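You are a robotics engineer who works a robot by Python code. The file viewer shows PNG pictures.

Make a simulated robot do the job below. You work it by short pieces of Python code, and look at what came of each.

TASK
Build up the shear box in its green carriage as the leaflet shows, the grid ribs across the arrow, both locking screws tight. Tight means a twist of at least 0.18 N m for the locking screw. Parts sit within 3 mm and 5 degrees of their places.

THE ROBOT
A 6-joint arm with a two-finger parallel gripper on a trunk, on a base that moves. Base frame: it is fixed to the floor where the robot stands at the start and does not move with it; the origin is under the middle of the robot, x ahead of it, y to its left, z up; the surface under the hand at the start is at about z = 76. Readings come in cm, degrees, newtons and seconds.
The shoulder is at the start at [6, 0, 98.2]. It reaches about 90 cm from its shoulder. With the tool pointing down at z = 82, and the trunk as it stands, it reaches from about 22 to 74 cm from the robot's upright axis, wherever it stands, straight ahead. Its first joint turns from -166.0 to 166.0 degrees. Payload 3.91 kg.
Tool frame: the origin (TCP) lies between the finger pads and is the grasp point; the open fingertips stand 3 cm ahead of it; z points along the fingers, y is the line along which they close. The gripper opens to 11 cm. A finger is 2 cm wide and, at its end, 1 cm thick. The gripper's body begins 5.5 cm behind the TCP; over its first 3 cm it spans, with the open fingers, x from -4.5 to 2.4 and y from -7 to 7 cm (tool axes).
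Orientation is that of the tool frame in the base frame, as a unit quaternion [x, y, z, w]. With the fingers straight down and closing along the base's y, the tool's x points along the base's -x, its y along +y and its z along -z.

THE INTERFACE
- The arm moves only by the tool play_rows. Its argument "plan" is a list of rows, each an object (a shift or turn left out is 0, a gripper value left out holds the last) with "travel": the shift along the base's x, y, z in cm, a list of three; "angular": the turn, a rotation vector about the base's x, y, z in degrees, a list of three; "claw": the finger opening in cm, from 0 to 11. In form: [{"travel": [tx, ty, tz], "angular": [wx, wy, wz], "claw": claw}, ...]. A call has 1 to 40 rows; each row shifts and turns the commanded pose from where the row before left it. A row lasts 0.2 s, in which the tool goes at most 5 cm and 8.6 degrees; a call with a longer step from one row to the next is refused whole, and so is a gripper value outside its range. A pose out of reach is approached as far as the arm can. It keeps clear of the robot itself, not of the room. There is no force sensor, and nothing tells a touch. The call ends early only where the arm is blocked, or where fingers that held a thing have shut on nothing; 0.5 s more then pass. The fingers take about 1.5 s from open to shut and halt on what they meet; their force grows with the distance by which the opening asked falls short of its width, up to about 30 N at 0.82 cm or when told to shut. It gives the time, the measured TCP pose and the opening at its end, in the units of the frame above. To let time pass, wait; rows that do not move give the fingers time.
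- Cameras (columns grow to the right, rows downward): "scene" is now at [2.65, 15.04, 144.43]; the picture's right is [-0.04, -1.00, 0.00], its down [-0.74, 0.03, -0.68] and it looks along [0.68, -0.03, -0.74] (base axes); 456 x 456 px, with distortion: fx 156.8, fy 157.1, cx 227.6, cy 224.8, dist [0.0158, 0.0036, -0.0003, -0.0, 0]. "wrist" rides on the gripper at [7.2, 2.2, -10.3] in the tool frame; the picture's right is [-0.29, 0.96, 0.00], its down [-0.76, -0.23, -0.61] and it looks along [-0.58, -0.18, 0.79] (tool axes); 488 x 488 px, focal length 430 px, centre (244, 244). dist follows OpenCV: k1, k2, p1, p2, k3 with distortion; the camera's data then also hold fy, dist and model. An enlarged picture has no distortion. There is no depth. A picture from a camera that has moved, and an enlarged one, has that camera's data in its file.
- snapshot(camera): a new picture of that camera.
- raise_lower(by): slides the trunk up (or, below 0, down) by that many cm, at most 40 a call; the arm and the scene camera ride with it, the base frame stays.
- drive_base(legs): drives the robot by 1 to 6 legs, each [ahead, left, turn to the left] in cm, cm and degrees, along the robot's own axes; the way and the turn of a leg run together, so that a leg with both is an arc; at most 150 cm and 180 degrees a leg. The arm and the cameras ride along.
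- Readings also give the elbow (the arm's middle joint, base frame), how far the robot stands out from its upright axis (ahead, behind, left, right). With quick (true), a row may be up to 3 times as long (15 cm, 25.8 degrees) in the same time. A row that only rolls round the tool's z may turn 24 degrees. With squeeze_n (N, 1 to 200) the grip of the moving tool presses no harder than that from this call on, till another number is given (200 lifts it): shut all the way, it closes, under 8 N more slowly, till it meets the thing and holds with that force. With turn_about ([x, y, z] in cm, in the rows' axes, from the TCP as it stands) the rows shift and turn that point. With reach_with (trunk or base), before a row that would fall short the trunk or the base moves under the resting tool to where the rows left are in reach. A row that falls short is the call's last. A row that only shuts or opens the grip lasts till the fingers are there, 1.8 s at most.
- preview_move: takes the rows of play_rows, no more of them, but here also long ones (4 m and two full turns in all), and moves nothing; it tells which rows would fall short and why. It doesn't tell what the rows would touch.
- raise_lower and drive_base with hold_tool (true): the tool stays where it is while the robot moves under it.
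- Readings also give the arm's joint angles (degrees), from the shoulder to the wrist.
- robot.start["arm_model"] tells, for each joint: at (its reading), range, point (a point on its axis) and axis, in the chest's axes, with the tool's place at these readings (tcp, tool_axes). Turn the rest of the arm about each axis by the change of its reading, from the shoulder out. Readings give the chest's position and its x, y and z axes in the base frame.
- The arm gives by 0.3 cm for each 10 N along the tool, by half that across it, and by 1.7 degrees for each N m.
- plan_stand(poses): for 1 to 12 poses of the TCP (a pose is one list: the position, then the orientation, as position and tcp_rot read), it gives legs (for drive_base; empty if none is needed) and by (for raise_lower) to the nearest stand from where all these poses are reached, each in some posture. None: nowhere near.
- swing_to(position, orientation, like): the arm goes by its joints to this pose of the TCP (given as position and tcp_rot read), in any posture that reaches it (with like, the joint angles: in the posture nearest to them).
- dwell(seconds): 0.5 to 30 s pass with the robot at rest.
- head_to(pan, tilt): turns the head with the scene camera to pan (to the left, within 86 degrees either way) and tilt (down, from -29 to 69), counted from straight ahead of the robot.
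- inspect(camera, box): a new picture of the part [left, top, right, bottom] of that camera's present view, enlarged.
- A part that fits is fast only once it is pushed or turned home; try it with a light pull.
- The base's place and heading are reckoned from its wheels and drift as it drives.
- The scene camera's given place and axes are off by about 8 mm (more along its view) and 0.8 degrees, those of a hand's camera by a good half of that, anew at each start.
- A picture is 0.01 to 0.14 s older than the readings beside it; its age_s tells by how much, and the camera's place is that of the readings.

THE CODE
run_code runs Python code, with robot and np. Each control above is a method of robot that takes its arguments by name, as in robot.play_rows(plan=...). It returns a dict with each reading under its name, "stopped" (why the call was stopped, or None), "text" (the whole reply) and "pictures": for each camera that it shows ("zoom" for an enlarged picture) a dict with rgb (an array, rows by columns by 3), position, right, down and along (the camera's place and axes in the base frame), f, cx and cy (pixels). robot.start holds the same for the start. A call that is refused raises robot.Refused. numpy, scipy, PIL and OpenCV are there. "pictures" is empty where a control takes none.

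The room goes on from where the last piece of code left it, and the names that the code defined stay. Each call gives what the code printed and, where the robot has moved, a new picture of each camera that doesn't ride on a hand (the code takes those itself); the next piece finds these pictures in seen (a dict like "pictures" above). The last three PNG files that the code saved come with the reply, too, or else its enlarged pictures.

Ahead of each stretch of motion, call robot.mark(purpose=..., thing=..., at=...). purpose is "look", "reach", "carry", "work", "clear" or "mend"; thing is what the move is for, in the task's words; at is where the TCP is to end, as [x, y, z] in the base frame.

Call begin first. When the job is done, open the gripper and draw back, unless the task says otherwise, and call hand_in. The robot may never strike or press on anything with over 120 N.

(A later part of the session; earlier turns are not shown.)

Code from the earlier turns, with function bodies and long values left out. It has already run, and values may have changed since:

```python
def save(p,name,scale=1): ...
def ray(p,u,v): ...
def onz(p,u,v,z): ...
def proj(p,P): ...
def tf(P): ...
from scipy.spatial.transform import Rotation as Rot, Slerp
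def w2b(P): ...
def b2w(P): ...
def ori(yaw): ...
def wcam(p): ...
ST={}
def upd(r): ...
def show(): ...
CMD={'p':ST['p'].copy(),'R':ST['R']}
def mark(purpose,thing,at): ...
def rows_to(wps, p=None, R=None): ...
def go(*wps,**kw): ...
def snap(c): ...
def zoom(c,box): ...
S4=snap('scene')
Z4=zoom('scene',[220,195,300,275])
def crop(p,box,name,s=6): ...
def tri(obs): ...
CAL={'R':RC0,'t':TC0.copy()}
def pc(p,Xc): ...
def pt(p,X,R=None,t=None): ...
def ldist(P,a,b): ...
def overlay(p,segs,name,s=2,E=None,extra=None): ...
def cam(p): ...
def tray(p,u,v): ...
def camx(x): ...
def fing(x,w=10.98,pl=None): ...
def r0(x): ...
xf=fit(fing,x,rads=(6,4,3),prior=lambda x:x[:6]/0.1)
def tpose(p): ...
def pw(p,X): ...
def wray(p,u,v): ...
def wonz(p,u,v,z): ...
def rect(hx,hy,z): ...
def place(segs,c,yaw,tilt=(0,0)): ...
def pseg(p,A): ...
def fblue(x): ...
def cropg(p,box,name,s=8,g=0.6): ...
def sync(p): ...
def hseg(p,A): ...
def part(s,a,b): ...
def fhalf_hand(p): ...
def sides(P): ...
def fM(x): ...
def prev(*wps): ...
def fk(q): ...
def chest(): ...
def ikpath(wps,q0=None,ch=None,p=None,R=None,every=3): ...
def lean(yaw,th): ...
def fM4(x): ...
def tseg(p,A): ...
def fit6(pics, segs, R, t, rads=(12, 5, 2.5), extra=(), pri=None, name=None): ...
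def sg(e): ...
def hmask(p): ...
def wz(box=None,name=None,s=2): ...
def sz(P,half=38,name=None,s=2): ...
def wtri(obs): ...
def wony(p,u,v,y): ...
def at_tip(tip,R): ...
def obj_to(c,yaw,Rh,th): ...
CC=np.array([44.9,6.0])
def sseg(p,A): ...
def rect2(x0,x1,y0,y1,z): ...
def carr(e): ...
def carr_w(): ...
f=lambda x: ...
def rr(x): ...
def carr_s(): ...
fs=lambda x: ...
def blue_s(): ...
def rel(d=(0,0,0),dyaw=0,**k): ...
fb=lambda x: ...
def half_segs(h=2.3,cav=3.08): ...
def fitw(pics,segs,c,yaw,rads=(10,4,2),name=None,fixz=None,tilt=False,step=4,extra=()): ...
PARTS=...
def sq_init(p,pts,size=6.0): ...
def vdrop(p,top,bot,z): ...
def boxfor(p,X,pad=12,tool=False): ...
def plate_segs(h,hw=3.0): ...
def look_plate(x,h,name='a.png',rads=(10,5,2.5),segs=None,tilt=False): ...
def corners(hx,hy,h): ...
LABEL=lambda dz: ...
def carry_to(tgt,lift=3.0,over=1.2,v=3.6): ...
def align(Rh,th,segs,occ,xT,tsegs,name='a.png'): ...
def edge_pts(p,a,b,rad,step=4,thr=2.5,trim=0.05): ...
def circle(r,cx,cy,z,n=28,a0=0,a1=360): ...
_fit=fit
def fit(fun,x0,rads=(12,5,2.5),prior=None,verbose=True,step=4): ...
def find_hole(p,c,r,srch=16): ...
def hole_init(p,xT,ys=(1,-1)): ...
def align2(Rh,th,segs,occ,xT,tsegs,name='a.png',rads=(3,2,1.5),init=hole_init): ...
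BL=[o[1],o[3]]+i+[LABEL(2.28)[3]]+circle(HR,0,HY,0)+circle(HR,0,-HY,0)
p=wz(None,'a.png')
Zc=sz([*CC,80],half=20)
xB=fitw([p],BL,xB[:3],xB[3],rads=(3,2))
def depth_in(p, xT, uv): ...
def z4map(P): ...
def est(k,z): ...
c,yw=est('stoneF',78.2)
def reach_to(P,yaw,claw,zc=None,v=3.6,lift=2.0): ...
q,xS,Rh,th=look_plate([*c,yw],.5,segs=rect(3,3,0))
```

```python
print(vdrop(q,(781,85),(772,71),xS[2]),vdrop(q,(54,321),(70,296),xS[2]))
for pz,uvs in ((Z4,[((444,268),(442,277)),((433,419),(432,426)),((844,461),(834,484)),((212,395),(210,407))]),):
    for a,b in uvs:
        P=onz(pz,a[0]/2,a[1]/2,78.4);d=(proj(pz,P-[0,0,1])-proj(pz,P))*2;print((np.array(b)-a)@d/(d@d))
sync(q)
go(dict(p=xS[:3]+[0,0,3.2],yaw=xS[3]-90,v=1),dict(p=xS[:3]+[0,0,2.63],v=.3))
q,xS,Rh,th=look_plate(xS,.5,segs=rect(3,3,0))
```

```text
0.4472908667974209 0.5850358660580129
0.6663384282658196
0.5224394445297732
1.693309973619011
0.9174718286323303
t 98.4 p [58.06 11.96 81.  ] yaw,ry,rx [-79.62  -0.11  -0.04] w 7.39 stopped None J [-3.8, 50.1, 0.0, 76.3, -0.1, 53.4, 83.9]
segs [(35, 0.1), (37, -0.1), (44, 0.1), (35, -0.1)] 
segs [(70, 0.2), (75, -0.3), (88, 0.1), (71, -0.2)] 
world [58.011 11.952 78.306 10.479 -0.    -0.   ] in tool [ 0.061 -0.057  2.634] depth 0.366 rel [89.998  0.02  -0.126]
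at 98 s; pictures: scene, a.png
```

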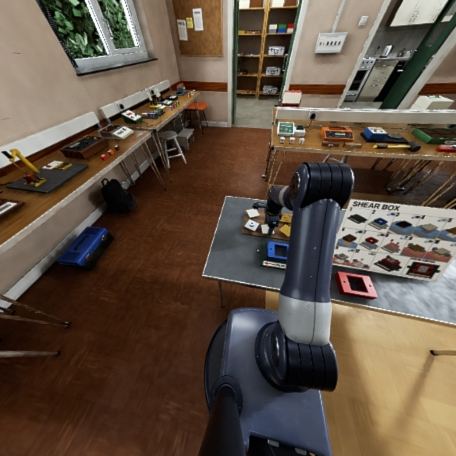

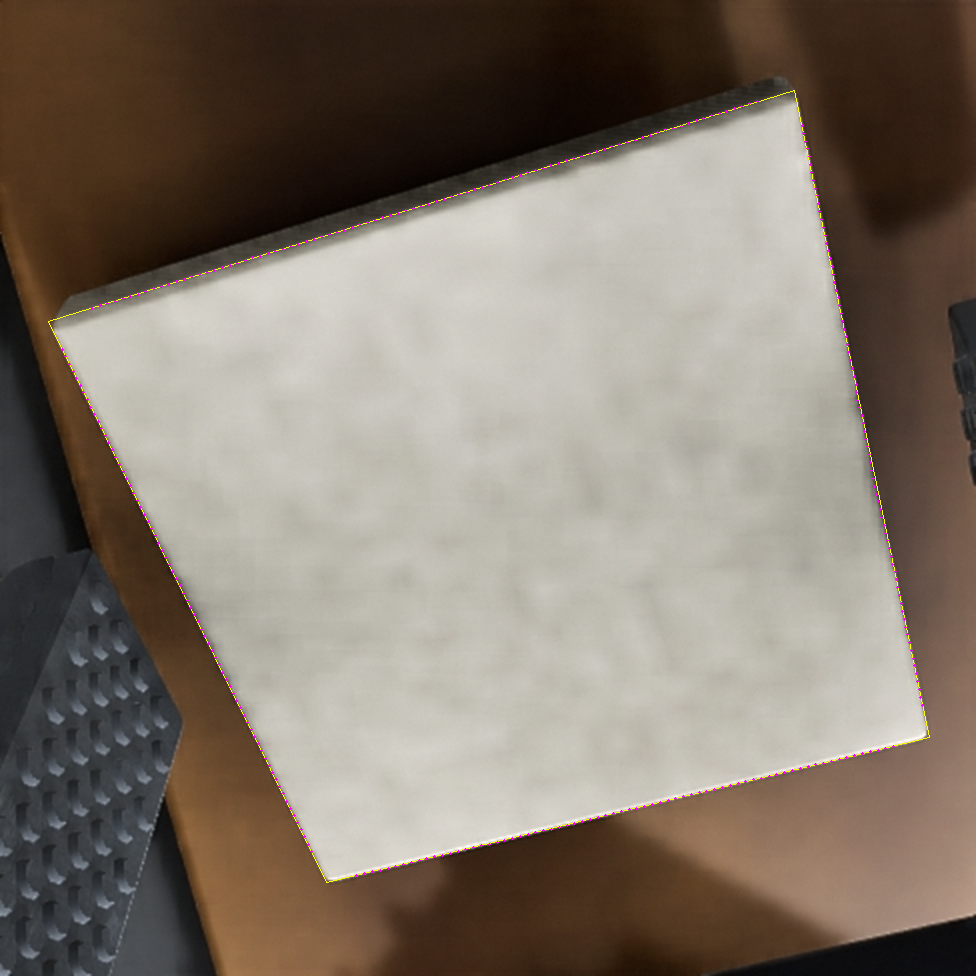

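```python
sync(q)
go(dict(claw=0),squeeze_n=15)
q,xS,Rh,th=look_plate(xS,.5,segs=rect(3,3,0),rads=(5,3,2),name=None)
tg=obj_to(xB[:3]+[0,0,3-th[2]+.55],xB[3],Rh,th)
if 5.7<ST['w']<6.1:
    mark('carry','porous stone',tg['p']-[0,0,.5])
    sync(q);carry_to(tg)
    need,tip,x=align2(Rh,th,rect(3,3,0),[corners(3,3,.5)],xB,BL)
```

```text
t 99.7 p [58.23 11.95 80.98] yaw,ry,rx [-79.21   0.19  -0.17] w 5.93 stopped None J [-3.9, 50.4, 0.0, 75.9, -0.2, 53.8, 83.9]
segs [(35, -0.1), (12, 0.1), (44, -0.0), (18, 0.0)] 
segs [(70, 0.0), (26, -0.1), (89, 0.1), (39, -0.1)] 
world [58.055 12.078 78.351 10.632 -0.    -0.   ] in tool [0.134 0.021 2.535] depth 0.465 rel [89.883  0.138  0.172]
t 102.3 p [44.81  5.85 83.09] yaw,ry,rx [-90.55   0.11  -0.2 ] w 5.93 stopped None J [3.9, 33.1, 0.0, 104.1, -0.3, 42.9, 87.5]
held check [0.2, 0.2, 0.1, -0.0]
segs [(29, -0.0), (46, 0.0), (43, -0.1), (42, 0.2), (42, -0.1), (63, -0.1), (58, 0.0), (31, 0.0)] ('pts', 111, 0.19, 0.26)
target [44.806  5.833 79.578 -0.839] held [44.783  5.84  80.545] [-0.67  -0.069 -0.071] NEED [ 0.023 -0.006 -0.967 -0.169] tips above target 0.502
at 102 s; pictures: scene, a.png
```

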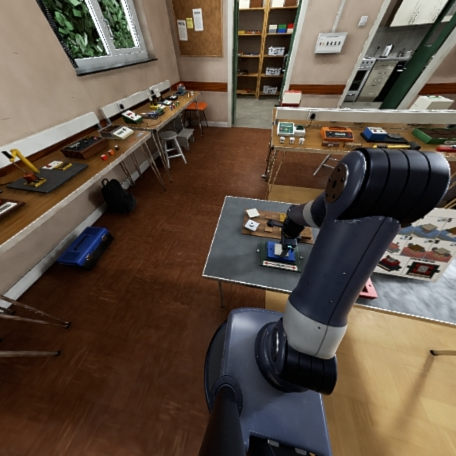

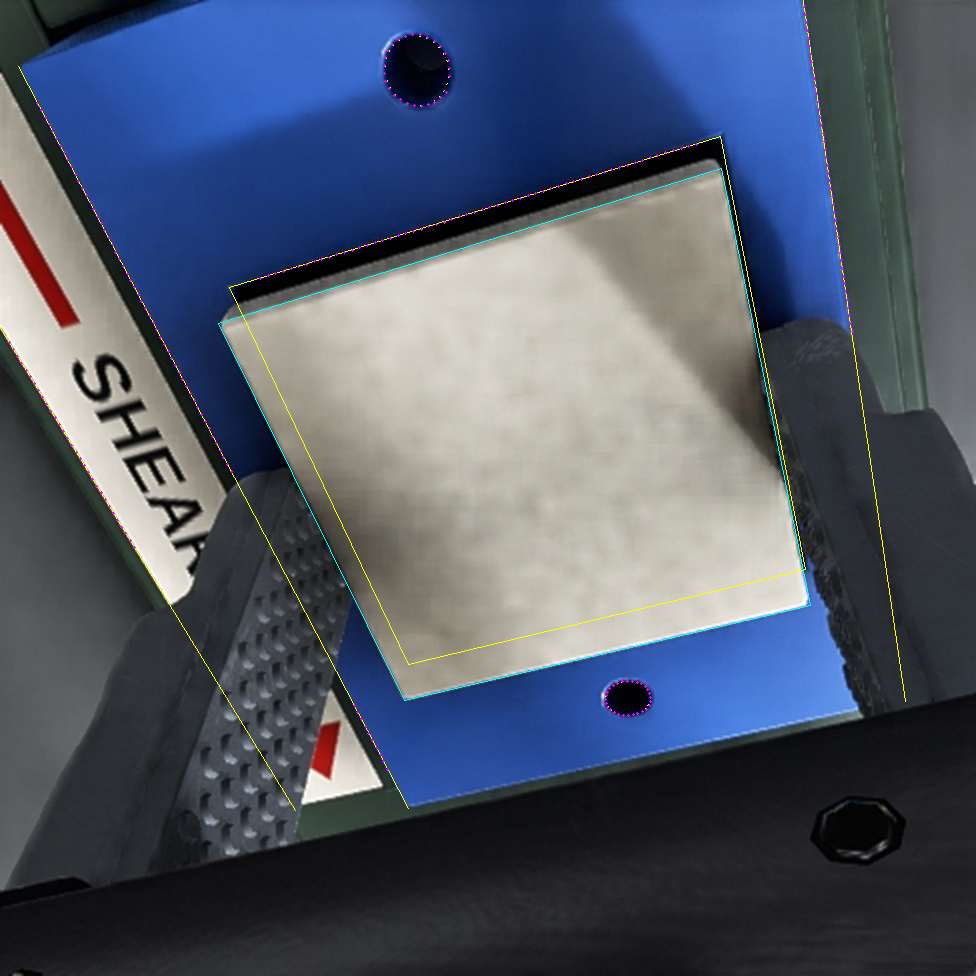

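```python
go(rel([need[0],need[1],-(tip-.08)],need[3]*.7,v=.22))
need,tip,x=align2(Rh,th,rect(3,3,0),[corners(3,3,.5)],xB,BL)
def ok(need,tip,lim=.065): return max(abs(need[0]),abs(need[1]))+abs(need[3])*.052<lim and tip<.2
if ok(need,tip):
    mark('clear','porous stone',CMD['p']);go(dict(claw=7.4))
    p=wz(None,'b.png')
```

```text
t 103.0 p [44.77  5.77 82.9 ] yaw,ry,rx [-90.55   0.21  -0.15] w 5.93 stopped None J [3.8, 33.7, 0.0, 104.2, -0.3, 42.3, 87.5]
held check [0.2, 0.1, 0.1, -0.0]
segs [(30, -0.0), (46, 0.1), (40, 0.2), (43, -0.1), (63, -0.1), (11, -0.1), (29, 0.0)] ('pts', 111, 0.22, 0.24)
target [44.765  5.798 79.625 -0.8  ] held [44.75   5.825 80.21 ] [-0.644 -0.012 -0.007] NEED [ 0.015 -0.027 -0.585 -0.156] tips above target 0.121
t 103.6 p [44.79  5.8  82.87] yaw,ry,rx [-91.07  -0.2   -0.11] w 7.43 stopped None J [3.9, 33.6, 0.0, 104.4, -0.1, 41.7, 87.9]
at 104 s; pictures: scene, a.png, b.png
```

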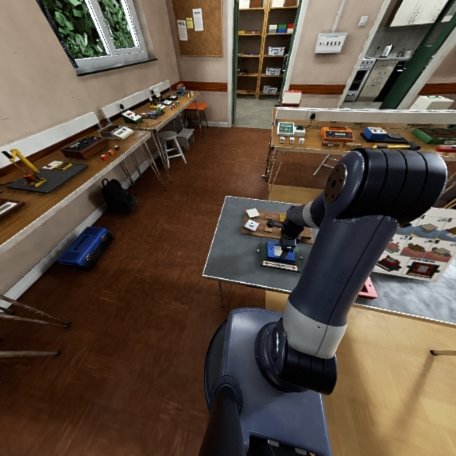

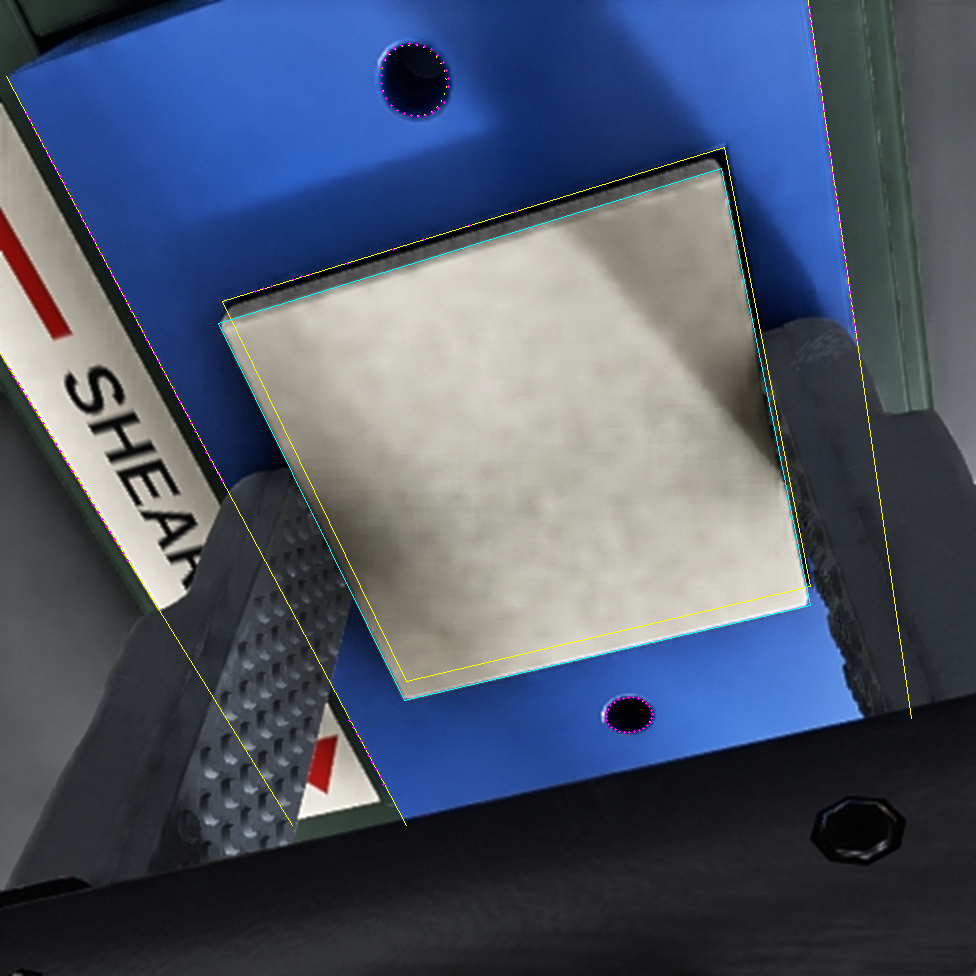

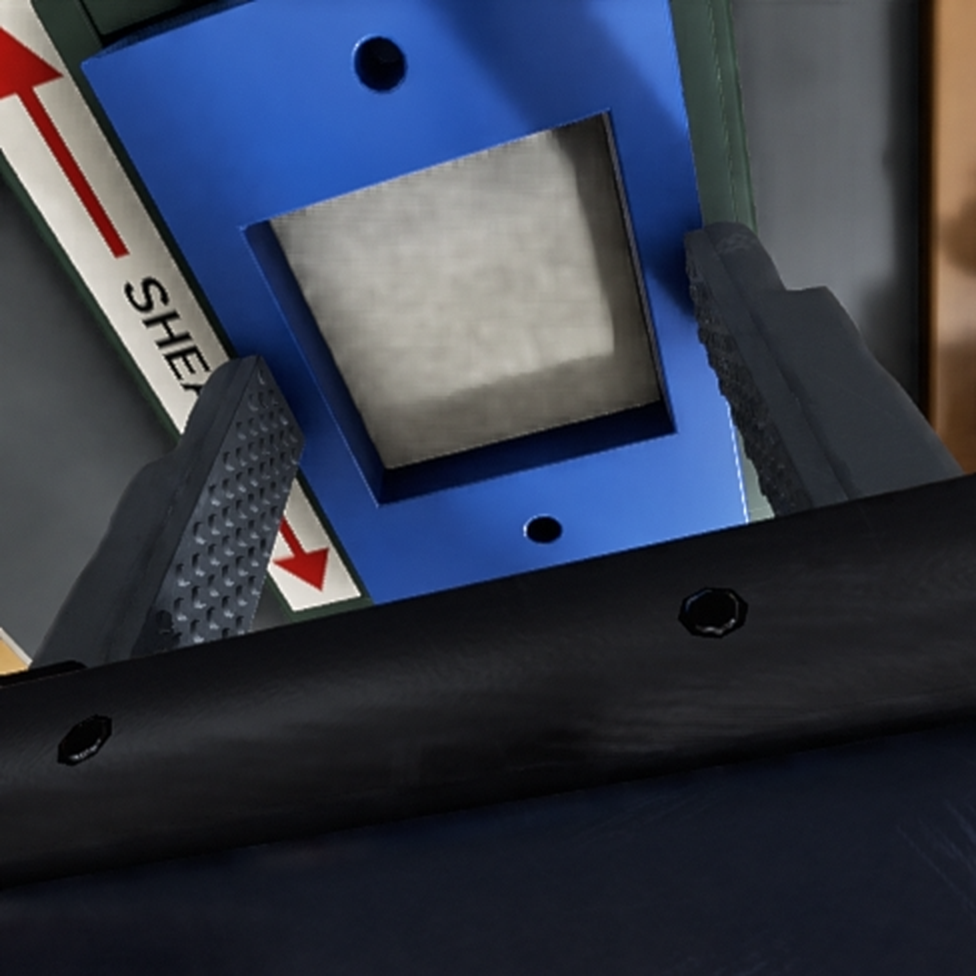

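```python
xB=fitw([p],BL,hole_init(p,xB)[:3],xB[3],rads=(3,2));print(xB,depth_in(p,xB,(388,469)),depth_in(p,xB,(660,400)))
def z4(u,v,z): return z4map(onz(Z4,u/2,v/2,z-.15))
print(est('gridB',78.35),est('gridF',78.35))
print('block bottom',z4(668,268,76.7),z4(820,284,76.7))
for z in (79.5,80,80.5): print(z,z4(675,211,z),z4(840,228,z),z4(686,179,z))
cropg(Z4,(240,55,440,205),'a.png',5,.8)
```

```text
segs [(27, -0.0), (53, -0.0), (35, -0.1), (38, -0.6), (44, 0.1), (36, -0.6), (38, 0.2)] ('pts', 56, 0.09, 0.37)
[44.763  5.874 79.707 -0.765  0.    -0.   ] [-2.961 -3.02  -1.173] [ 2.961 -3.02  -1.152]
(array([67.952,  1.819, 78.35 ]), 1.4050502501572935) (array([58.938,  1.679, 78.35 ]), -39.42650373877483)
block bottom [68.577 -3.331 76.7  ] [ 68.649 -10.87   76.7  ]
79.5 [69.869 -3.06  79.5  ] [ 69.938 -11.119  79.5  ] [72.276 -3.739 79.5  ]
80 [69.354 -2.91  80.   ] [ 69.422 -10.906  80.   ] [71.742 -3.583 80.   ]
80.5 [68.838 -2.759 80.5  ] [ 68.906 -10.693  80.5  ] [71.208 -3.427 80.5  ]
at 104 s; pictures: a.png
```

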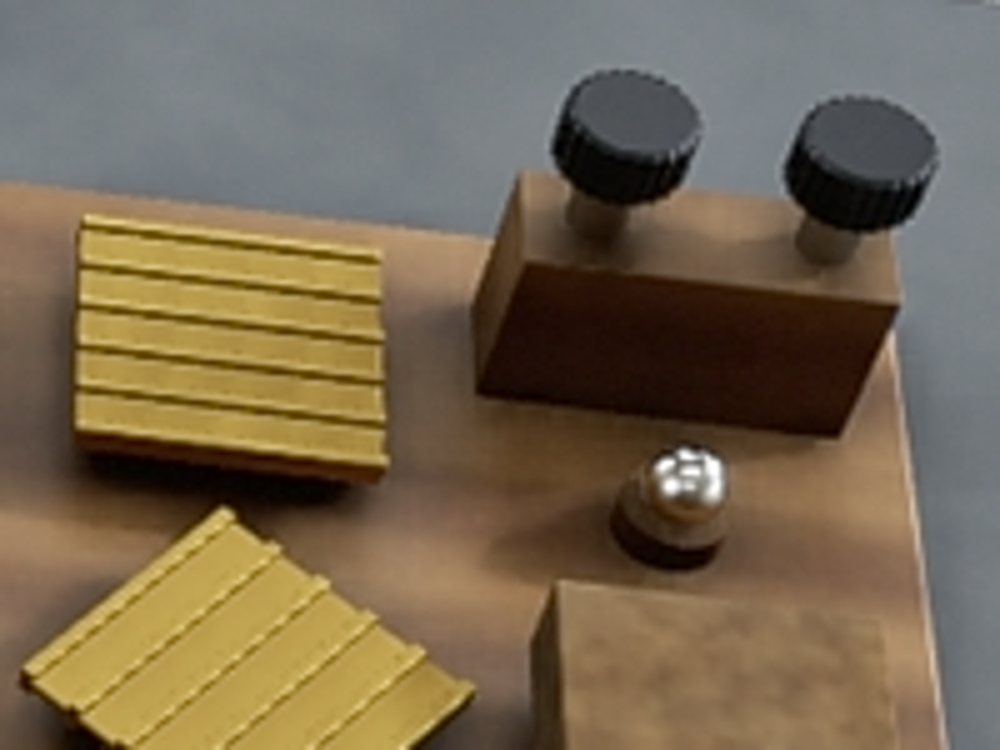

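```python
c,yw=est('gridF',78.35)
sync(p)
mark('reach','grid plate',c+[0,0,2.55])
reach_to(c+[-.2,0,4.3],yw-90,7.4)
p=wz(None,'b.png')
def grid_segs(h=.55):
    # ribs along local x
    o=rect(3,3,0);S=[o[0],o[2],rect(3,3,-h)[2]]
    ys=np.linspace(-2.85,2.85,6)
    for sx in(-1,1):
        for y in ys: S.append((np.array([3*sx,y-.1,0]),np.array([3*sx,y+.1,0])))
        for y in ys[:-1]: S.append((np.array([3*sx,y+.25,-.16]),np.array([3*sx,y+.8,-.16])))
    return S
q,xG,Rh,th=look_plate([*(c+[-.2,0,0]),yw],.55,segs=grid_segs())
```

```text
t 106.0 p [58.65  1.51 82.53] yaw,ry,rx [-129.48    0.32    0.17] w 7.43 stopped None J [7.7, 49.8, 0.0, 73.4, 0.2, 57.1, 122.2]
segs [(33, 0.0), (41, 0.2), (40, -4.0), (2, -0.2), (2, -0.2), (2, -0.1), (2, -0.1), (3, -0.7), (3, 0.2), (3, -0.0), (4, 0.1), (4, 0.3), (2, 0.2), (2, 0.0), (2, 0.0), (2, 0.0), (2, -0.2), (3, -0.0), (3, 0.1), (4, 0.0), (4, -0.0), (4, -0.1)] ('pts', 3, -0.13, 0.26)
segs [(70, 0.1), (87, 0.0), (85, 0.0), (2, 0.1), (3, -0.1), (3, 0.0), (3, -0.0), (3, 0.2), (3, 0.6), (6, -0.4), (6, 1.0), (7, 0.6), (8, 0.9), (8, 1.2), (3, 0.1), (3, 0.3), (3, 0.1), (3, 0.1), (3, 0.1), (4, -0.1), (6, -0.3), (7, -0.0), (7, -0.2), (8, -0.2), (9, -0.3)] 
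world [ 58.819   1.742  78.367 -39.489   0.     -0.   ] in tool [0.281 0.029 4.118] depth -1.118 rel [89.974  0.074  0.436]
at 106 s; pictures: scene, b.png, a.png
```

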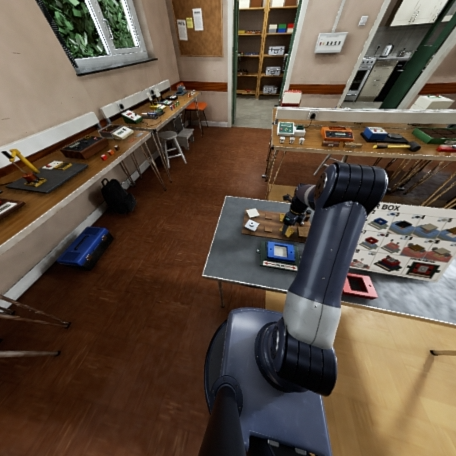

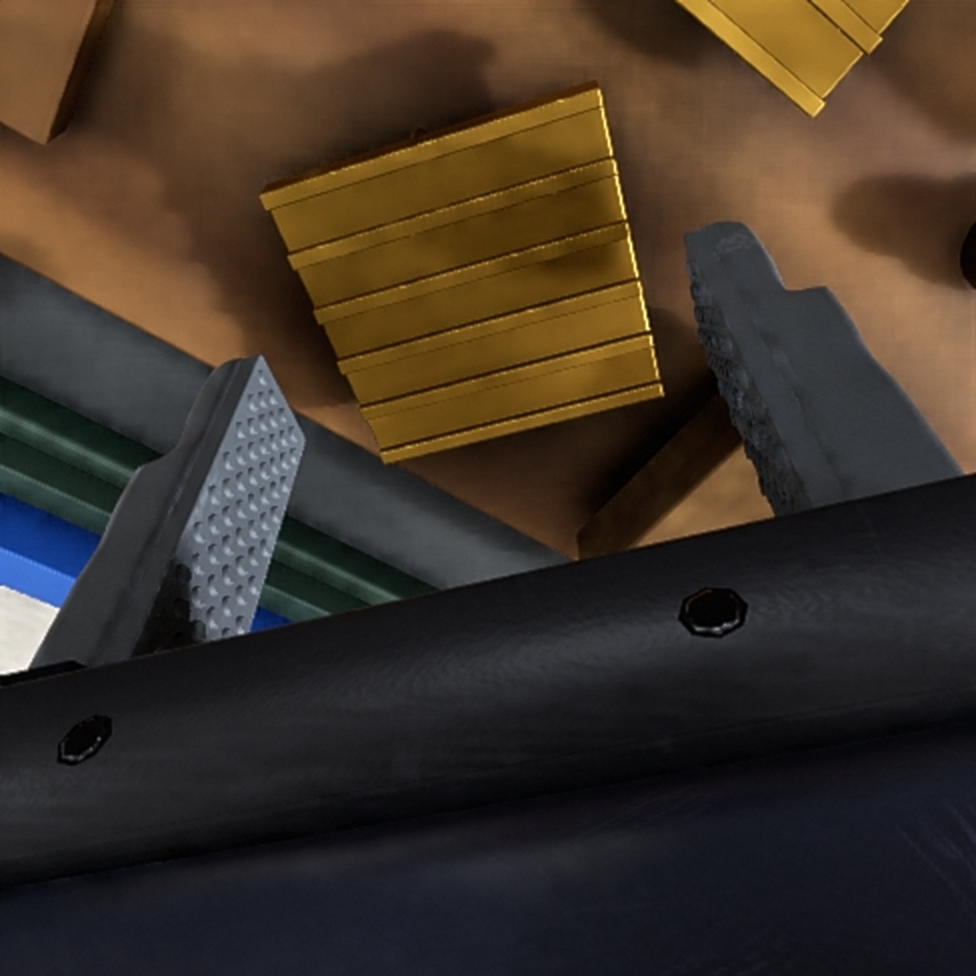

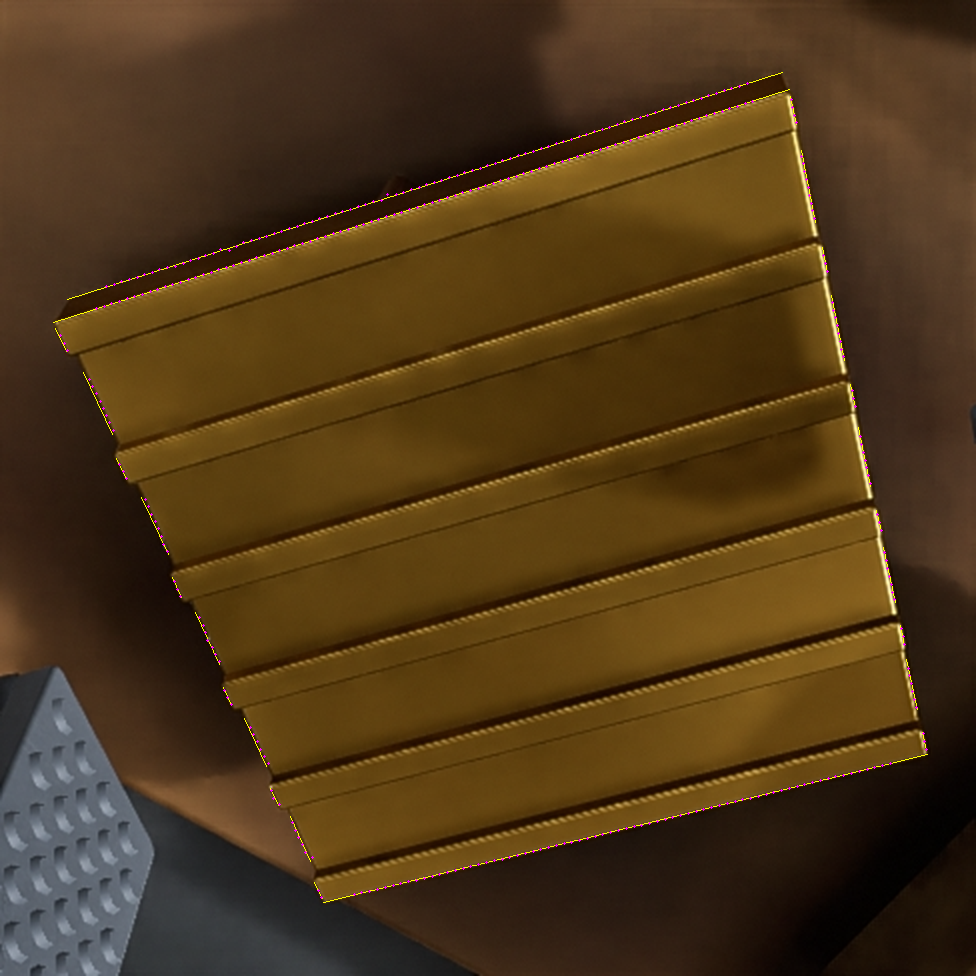

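```python
_fit2=fit
def fit(fun,x0,rads=(12,5,2.5),prior=None,verbose=True,step=4):
    x=_fit(fun,x0,rads,prior,False,step)
    D=np.concatenate([ldist(P,a,b) if len(P) else np.zeros(0) for P,(p,a,b) in zip(fit.E,fun(x))])
    if verbose: print('fit n',len(D),'mad',round(float(np.median(abs(D))),2))
    return x
GS=grid_segs()
sync(q)
go(dict(p=xG[:3]+[0,0,3.1],yaw=xG[3]-90,v=1),dict(p=xG[:3]+[0,0,2.55],v=.3))
q,xG,Rh,th=look_plate(xG,.55,segs=GS,rads=(7,4,2),name=None)
if .36<3-th[2]<.62 and abs(th[0])<.25 and abs(th[1])<.25:
    go(dict(claw=0),squeeze_n=18)
    q,xG,Rh,th=look_plate(xG,.55,segs=GS,rads=(7,4,2),name='b.png')
    tg=obj_to(xB[:3]*[1,1,0]+[0,0,79.6+3-th[2]+.55],xB[3],Rh,th)
    if 5.7<ST['w']<6.1:
        mark('carry','grid plate',tg['p']-[0,0,.5])
        sync(q);carry_to(tg)
        need,tip,x=align2(Rh,th,GS[:3],[corners(3,3,.55)],xB,BL)
```

```text
t 107.0 p [58.87  1.78 80.8 ] yaw,ry,rx [-129.37   -0.17    0.32] w 7.43 stopped None J [7.5, 51.4, 0.0, 73.7, 0.4, 54.8, 122.2]
fit n 179 mad 0.13
fit n 350 mad 0.11
world [ 58.932   1.736  78.265 -39.377   0.     -0.   ] in tool [ 0.002 -0.027  2.573] depth 0.427 rel [89.931 -0.322  0.078]
t 108.0 p [59.    1.83 80.97] yaw,ry,rx [-129.48   -0.24   -0.09] w 5.97 stopped None J [7.3, 51.3, 0.0, 73.9, -0.2, 54.3, 122.8]
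fit n 146 mad 0.15
fit n 296 mad 0.15
world [ 58.926   1.721  78.373 -39.362   0.     -0.   ] in tool [-0.069  0.019  2.508] depth 0.492 rel [90.039 -0.083 -0.341]
t 110.8 p [44.64  5.95 83.3 ] yaw,ry,rx [-90.71  -0.41   0.3 ] w 5.94 stopped None J [3.8, 32.7, 0.0, 104.5, 0.5, 42.6, 87.1]
held check [0.5, 0.0, -0.0]
fit n 466 mad 0.12
target [44.765  5.813 79.581 -0.862] held [44.687  5.852 80.743] [-0.678 -0.016  0.208] NEED [ 0.078 -0.039 -1.163 -0.184] tips above target 0.671
at 111 s; pictures: scene, b.png, a.png
```

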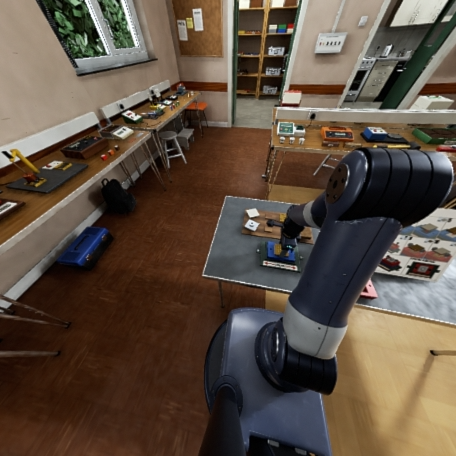

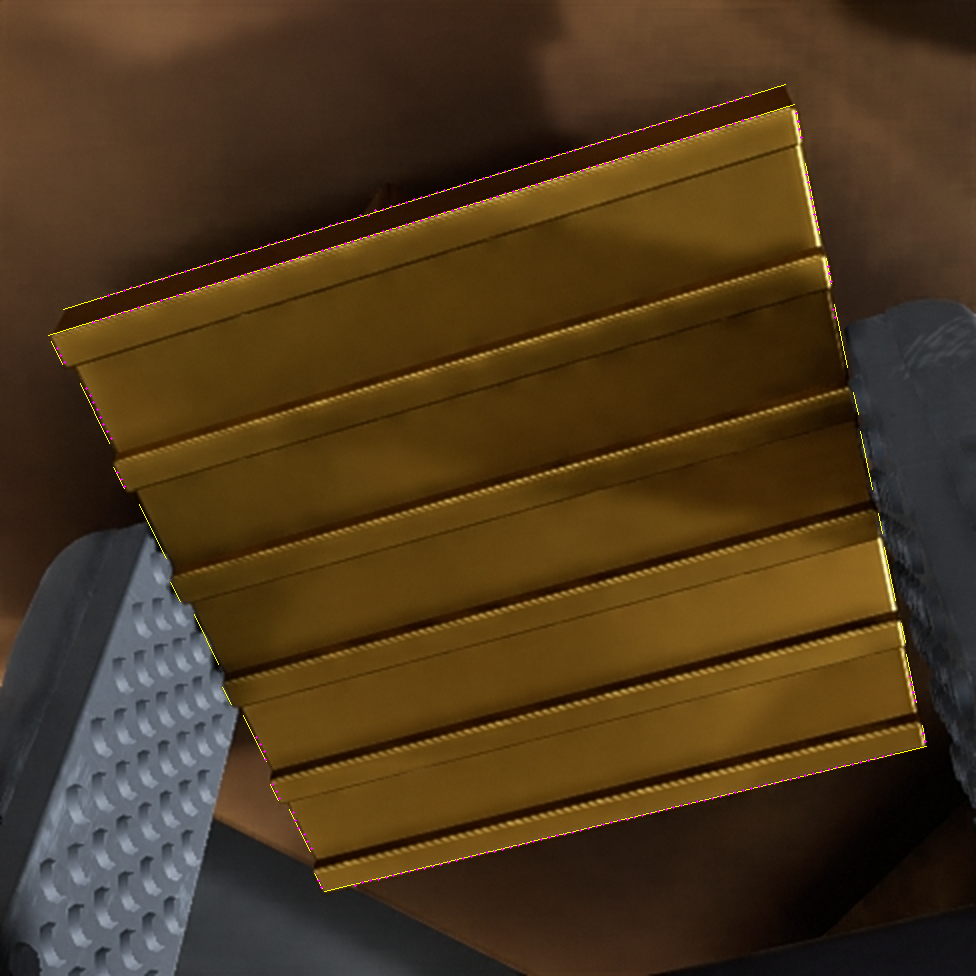

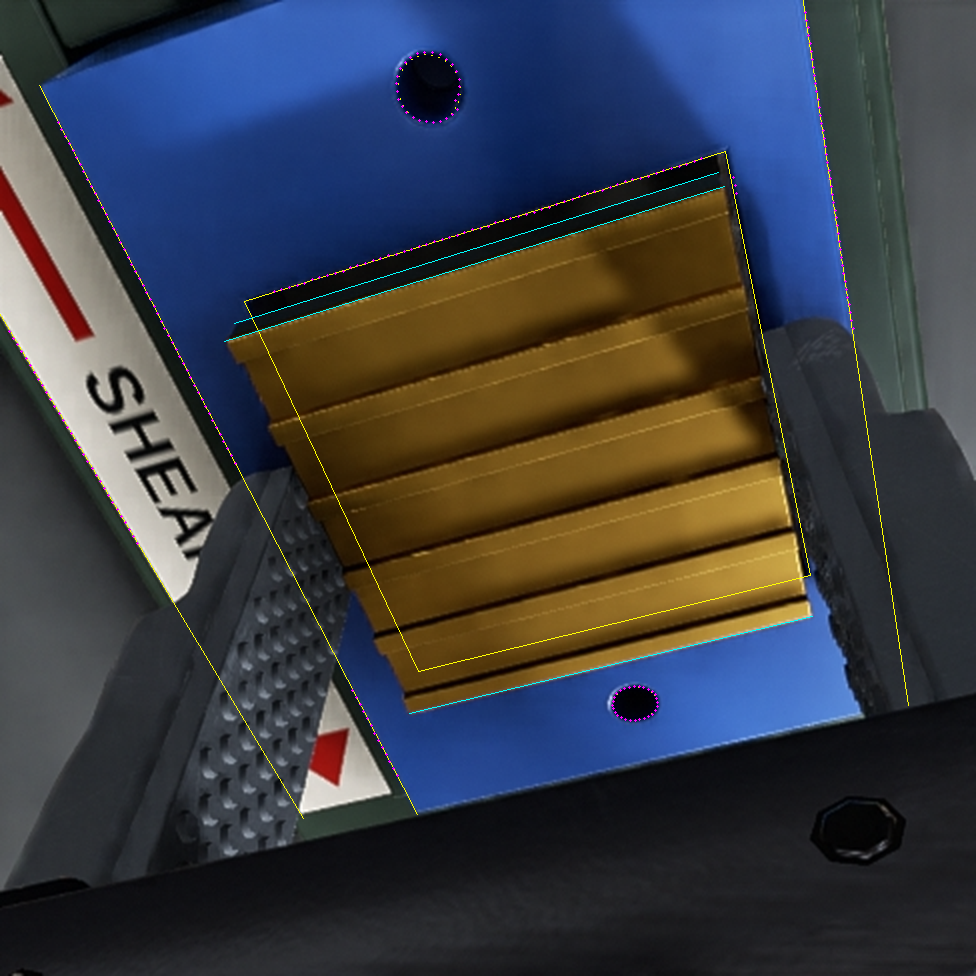

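```python
go(rel([need[0]*.7,need[1],-(tip-.06)],need[3]*.7,v=.22))
need,tip,x=align2(Rh,th,GS[:3],[corners(3,3,.55)],xB,BL)
if ok(need,tip):
    mark('clear','grid plate',CMD['p']);go(dict(claw=7.4))
    p=wz(None,'b.png')
```

```text
t 111.7 p [44.81  5.96 82.63] yaw,ry,rx [-90.71  -0.26   0.25] w 5.94 stopped None J [3.9, 33.5, 0.0, 104.5, 0.5, 41.7, 87.1]
held check [0.5, 0.1, -0.1]
fit n 363 mad 0.15
target [44.819  5.856 79.511 -0.801] held [44.813  5.86  80.083] [-0.646  0.114  0.202] NEED [ 0.006 -0.004 -0.572 -0.155] tips above target 0.081
t 112.5 p [44.82  5.85 82.7 ] yaw,ry,rx [-90.71  -0.36   0.2 ] w 7.45 stopped None J [3.9, 33.6, 0.0, 104.4, 0.4, 41.8, 87.1]
at 113 s; pictures: scene, a.png, b.png
```

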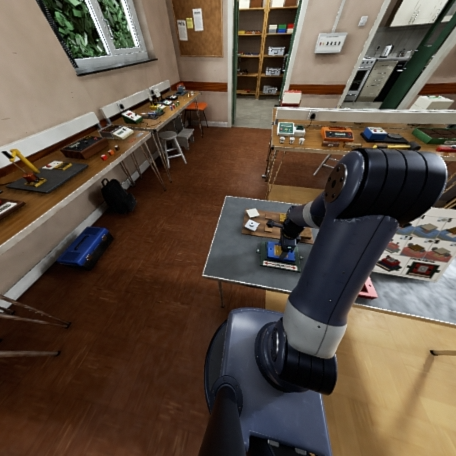

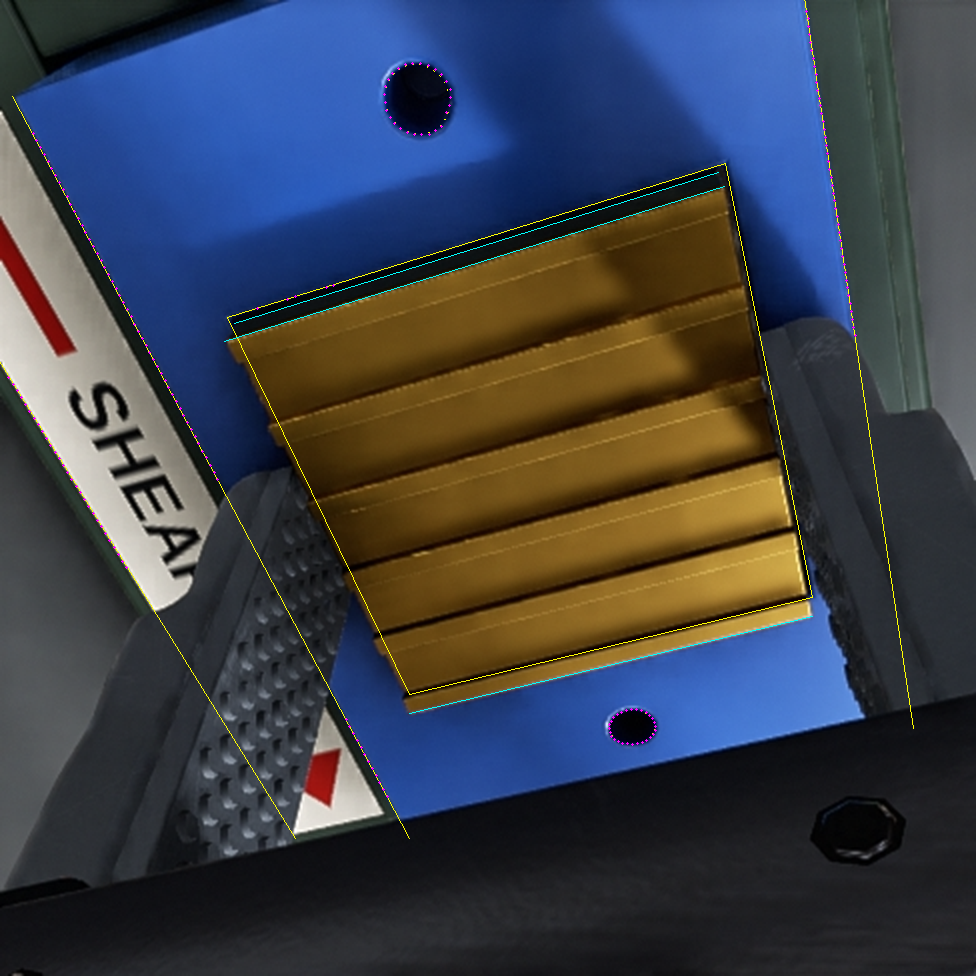

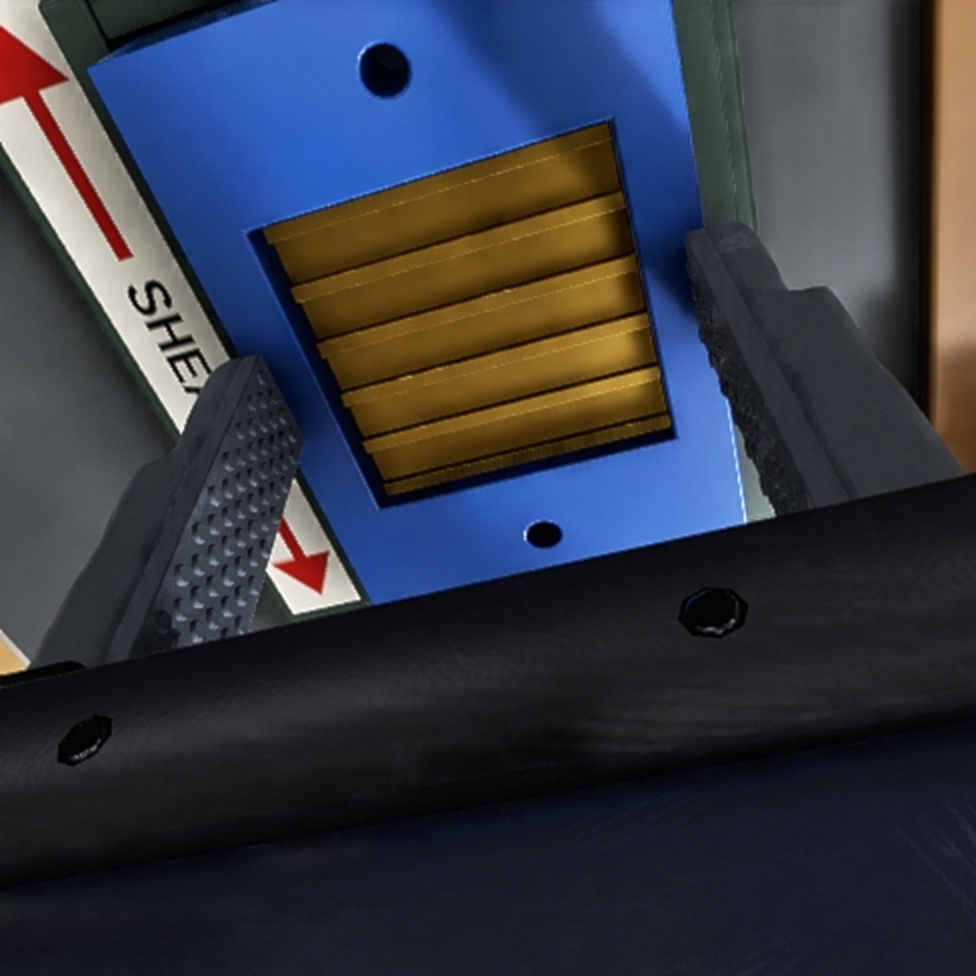

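```python
xB=fitw([p],BL,hole_init(p,xB)[:3],xB[3],rads=(3,2));print(xB,depth_in(p,xB,(388,497)),depth_in(p,xB,(671,426)))
c,yw=est('soil',79.8);print(c,yw,'ball',z4(755,304,78.5),z4(748,318,77.2))
print('leaflet',z4map(onz(S4,306,262,76.1)))
sync(p)
mark('reach','soil sample',c+[0,0,1.9])
reach_to(c+[-.1,0,4.2],yw-90,7.2,zc=85.6)
p=wz(None,'b.png')
q,xO,Rh,th=look_plate([*(c+[-.1,0,0]),yw],2.0,segs=rect(3,3,0))
Z=sz([60,-8,84],name='c.png')
```

```text
fit n 327 mad 0.25
[44.774  5.79  79.562 -0.825  0.     0.   ] [-2.915 -3.02  -0.329] [ 3.035 -3.02  -0.39 ]
[58.044 -6.699 79.8  ] -0.5724686459038008 ball [65.066 -6.872 78.5  ] [65.296 -6.915 77.2  ]
leaflet [ 42.779 -14.725  76.25 ]
t 114.8 p [58.1  -6.91 83.97] yaw,ry,rx [-90.66  -0.1   -0.05] w 7.14 stopped None J [16.7, 49.6, 0.0, 70.8, 0.0, 59.6, 74.6]
fit n 144 mad 0.48
fit n 302 mad 0.21
world [57.987 -6.711 79.734 -0.747 -0.    -0.   ] in tool [ 0.256 -0.073  4.23 ] depth -1.23 rel [89.924  0.024 -0.045]
at 115 s; pictures: scene, b.png, a.png, c.png
```

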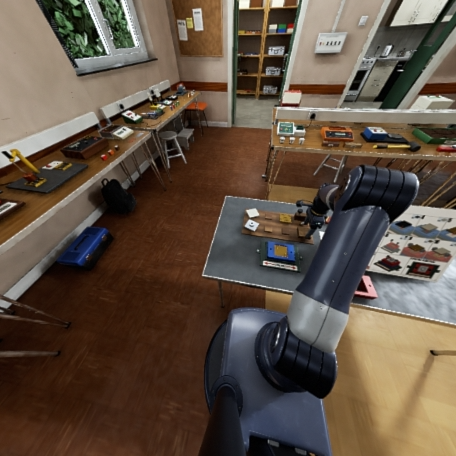

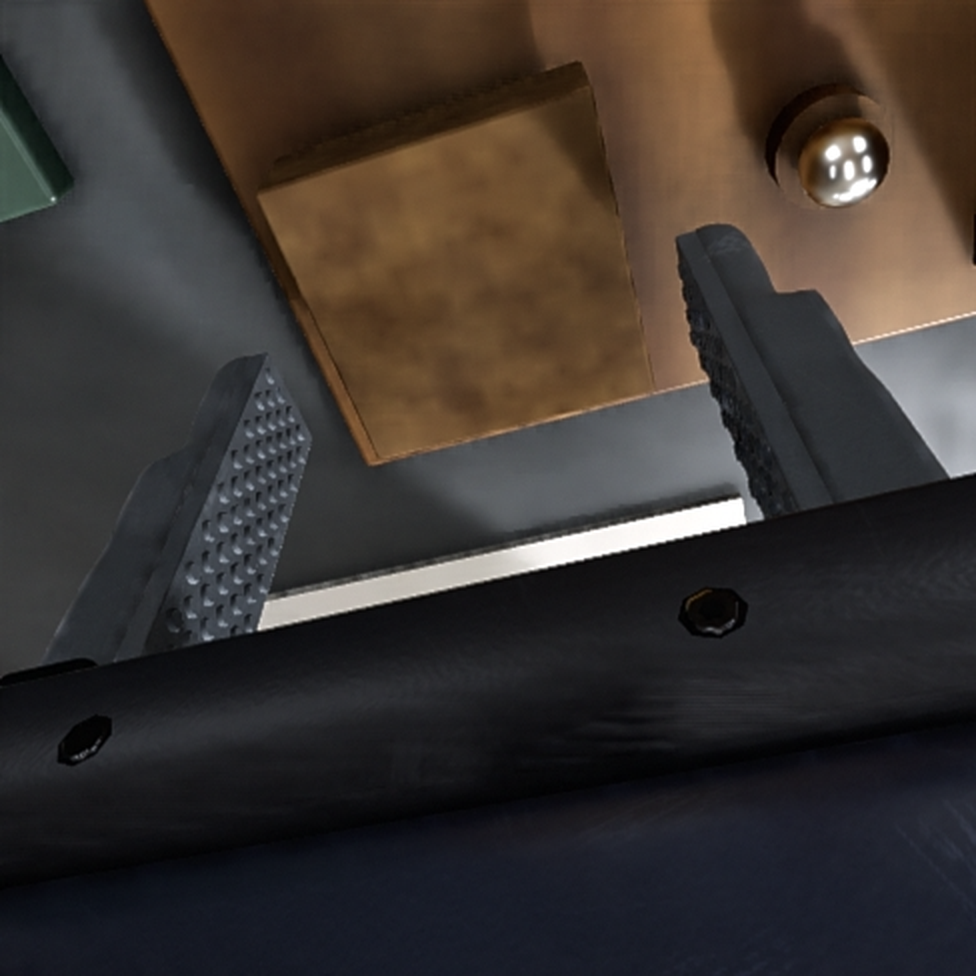

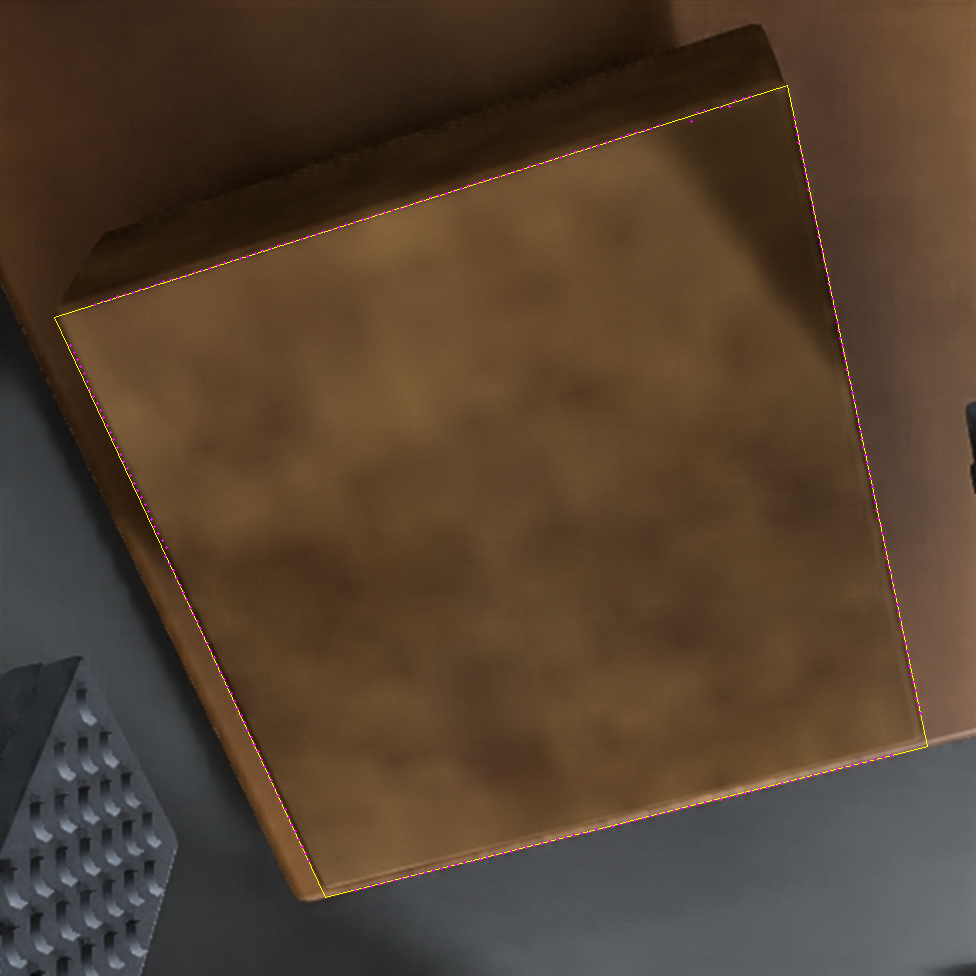

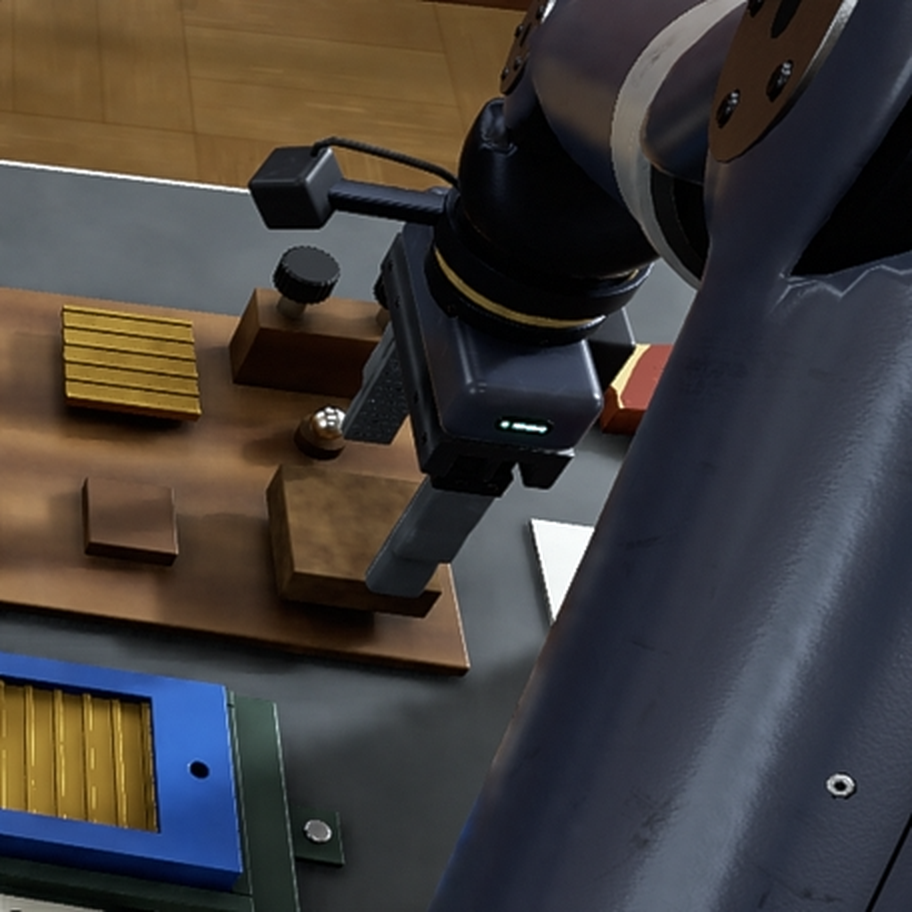

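```python
Pball1=p;Qball1=wz([375,35,465,125])
print(vdrop(q,(787,86),(761,22),xO[2]),vdrop(q,(55,317),(104,232),xO[2]))
sync(q)
go(dict(p=xO[:3]+[0,0,2.3],yaw=xO[3]-90,v=1),dict(p=xO[:3]+[0,0,1.75],v=.3))
go(dict(claw=0),squeeze_n=11)
q,xO,Rh,th=look_plate(xO,2.0,segs=rect(3,3,0),rads=(7,4,2),name='a.png')
```

```text
2.193009898749454 2.162383967063356
t 115.9 p [57.87 -6.27 81.45] yaw,ry,rx [-90.66  -0.1   -0.05] w 7.14 stopped None J [16.2, 51.5, 0.0, 72.2, -0.1, 56.2, 75.1]
t 117.5 p [57.84 -6.3  81.43] yaw,ry,rx [-90.66  -0.2   -0.11] w 5.97 stopped None J [16.3, 51.5, 0.0, 72.3, 0.0, 56.0, 75.0]
fit n 104 mad 0.36
fit n 213 mad 0.29
world [57.852 -6.624 79.665 -0.63  -0.    -0.   ] in tool [-0.217  0.021  1.798] depth 1.202 rel [90.014  0.093 -0.17 ]
at 118 s; pictures: scene, a.png
```

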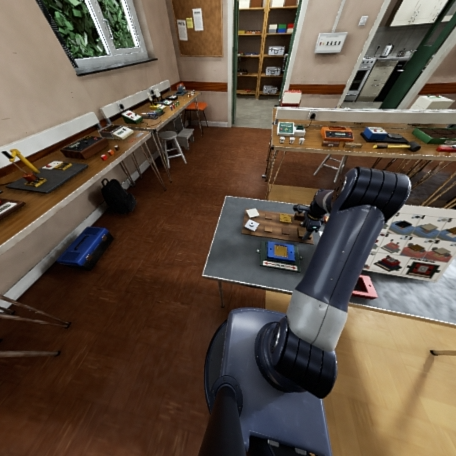

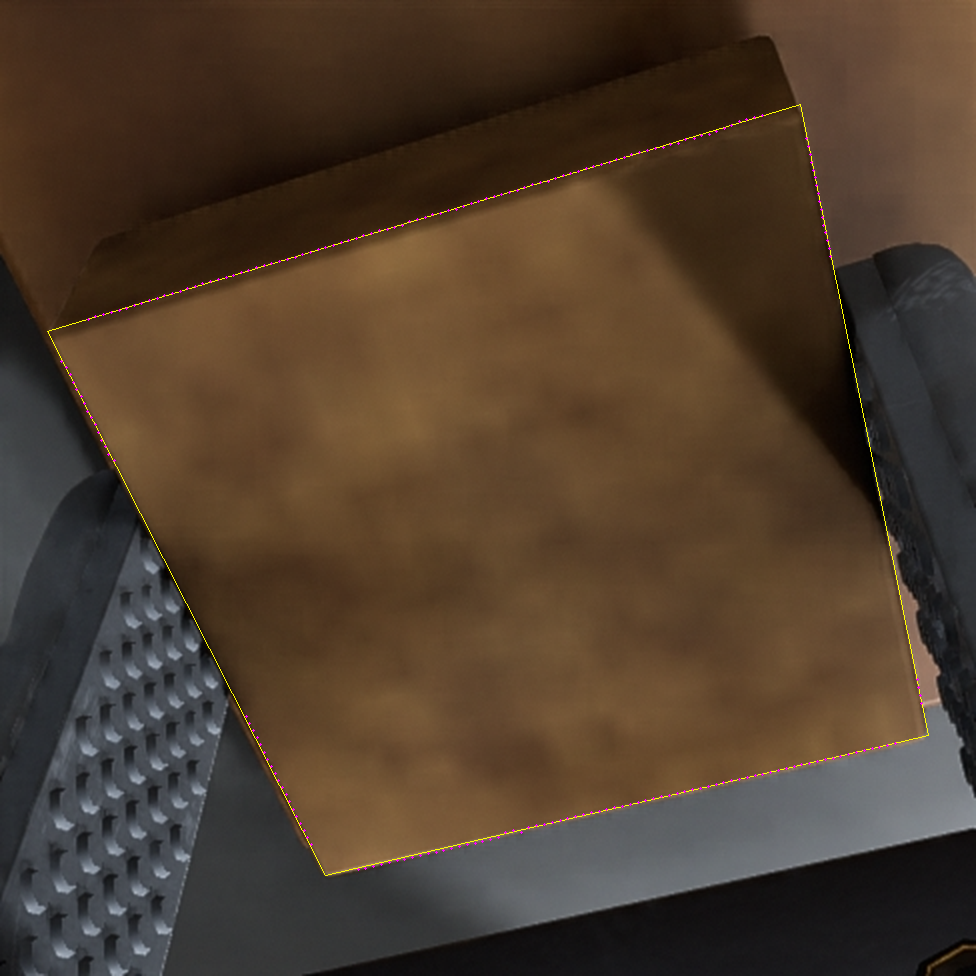

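```python
tg=obj_to([44.79,5.82,79.57+2.0+.45],-.82,Rh,th)
mark('carry','soil sample',tg['p']-[0,0,.85])
sync(q);carry_to(tg,lift=3.4)
need,tip,x=align2(Rh,th,plate_segs(2.0),[corners(3,3,2.0)],xB,BL)
```

```text
t 120.2 p [44.84  6.2  83.95] yaw,ry,rx [-90.66  -0.15   0.05] w 5.97 stopped None J [3.3, 32.1, 0.0, 104.0, 0.0, 43.8, 87.9]
held check [0.1, -0.4, -0.0, 0.5, -1.2]
fit n 392 mad 0.12
target [44.824  5.844 79.626 -0.895] held [44.883  5.912 82.08 ] [-0.691 -0.035  0.057] NEED [-0.059 -0.068 -2.454 -0.204] tips above target 1.252
at 120 s; pictures: scene, a.png
```

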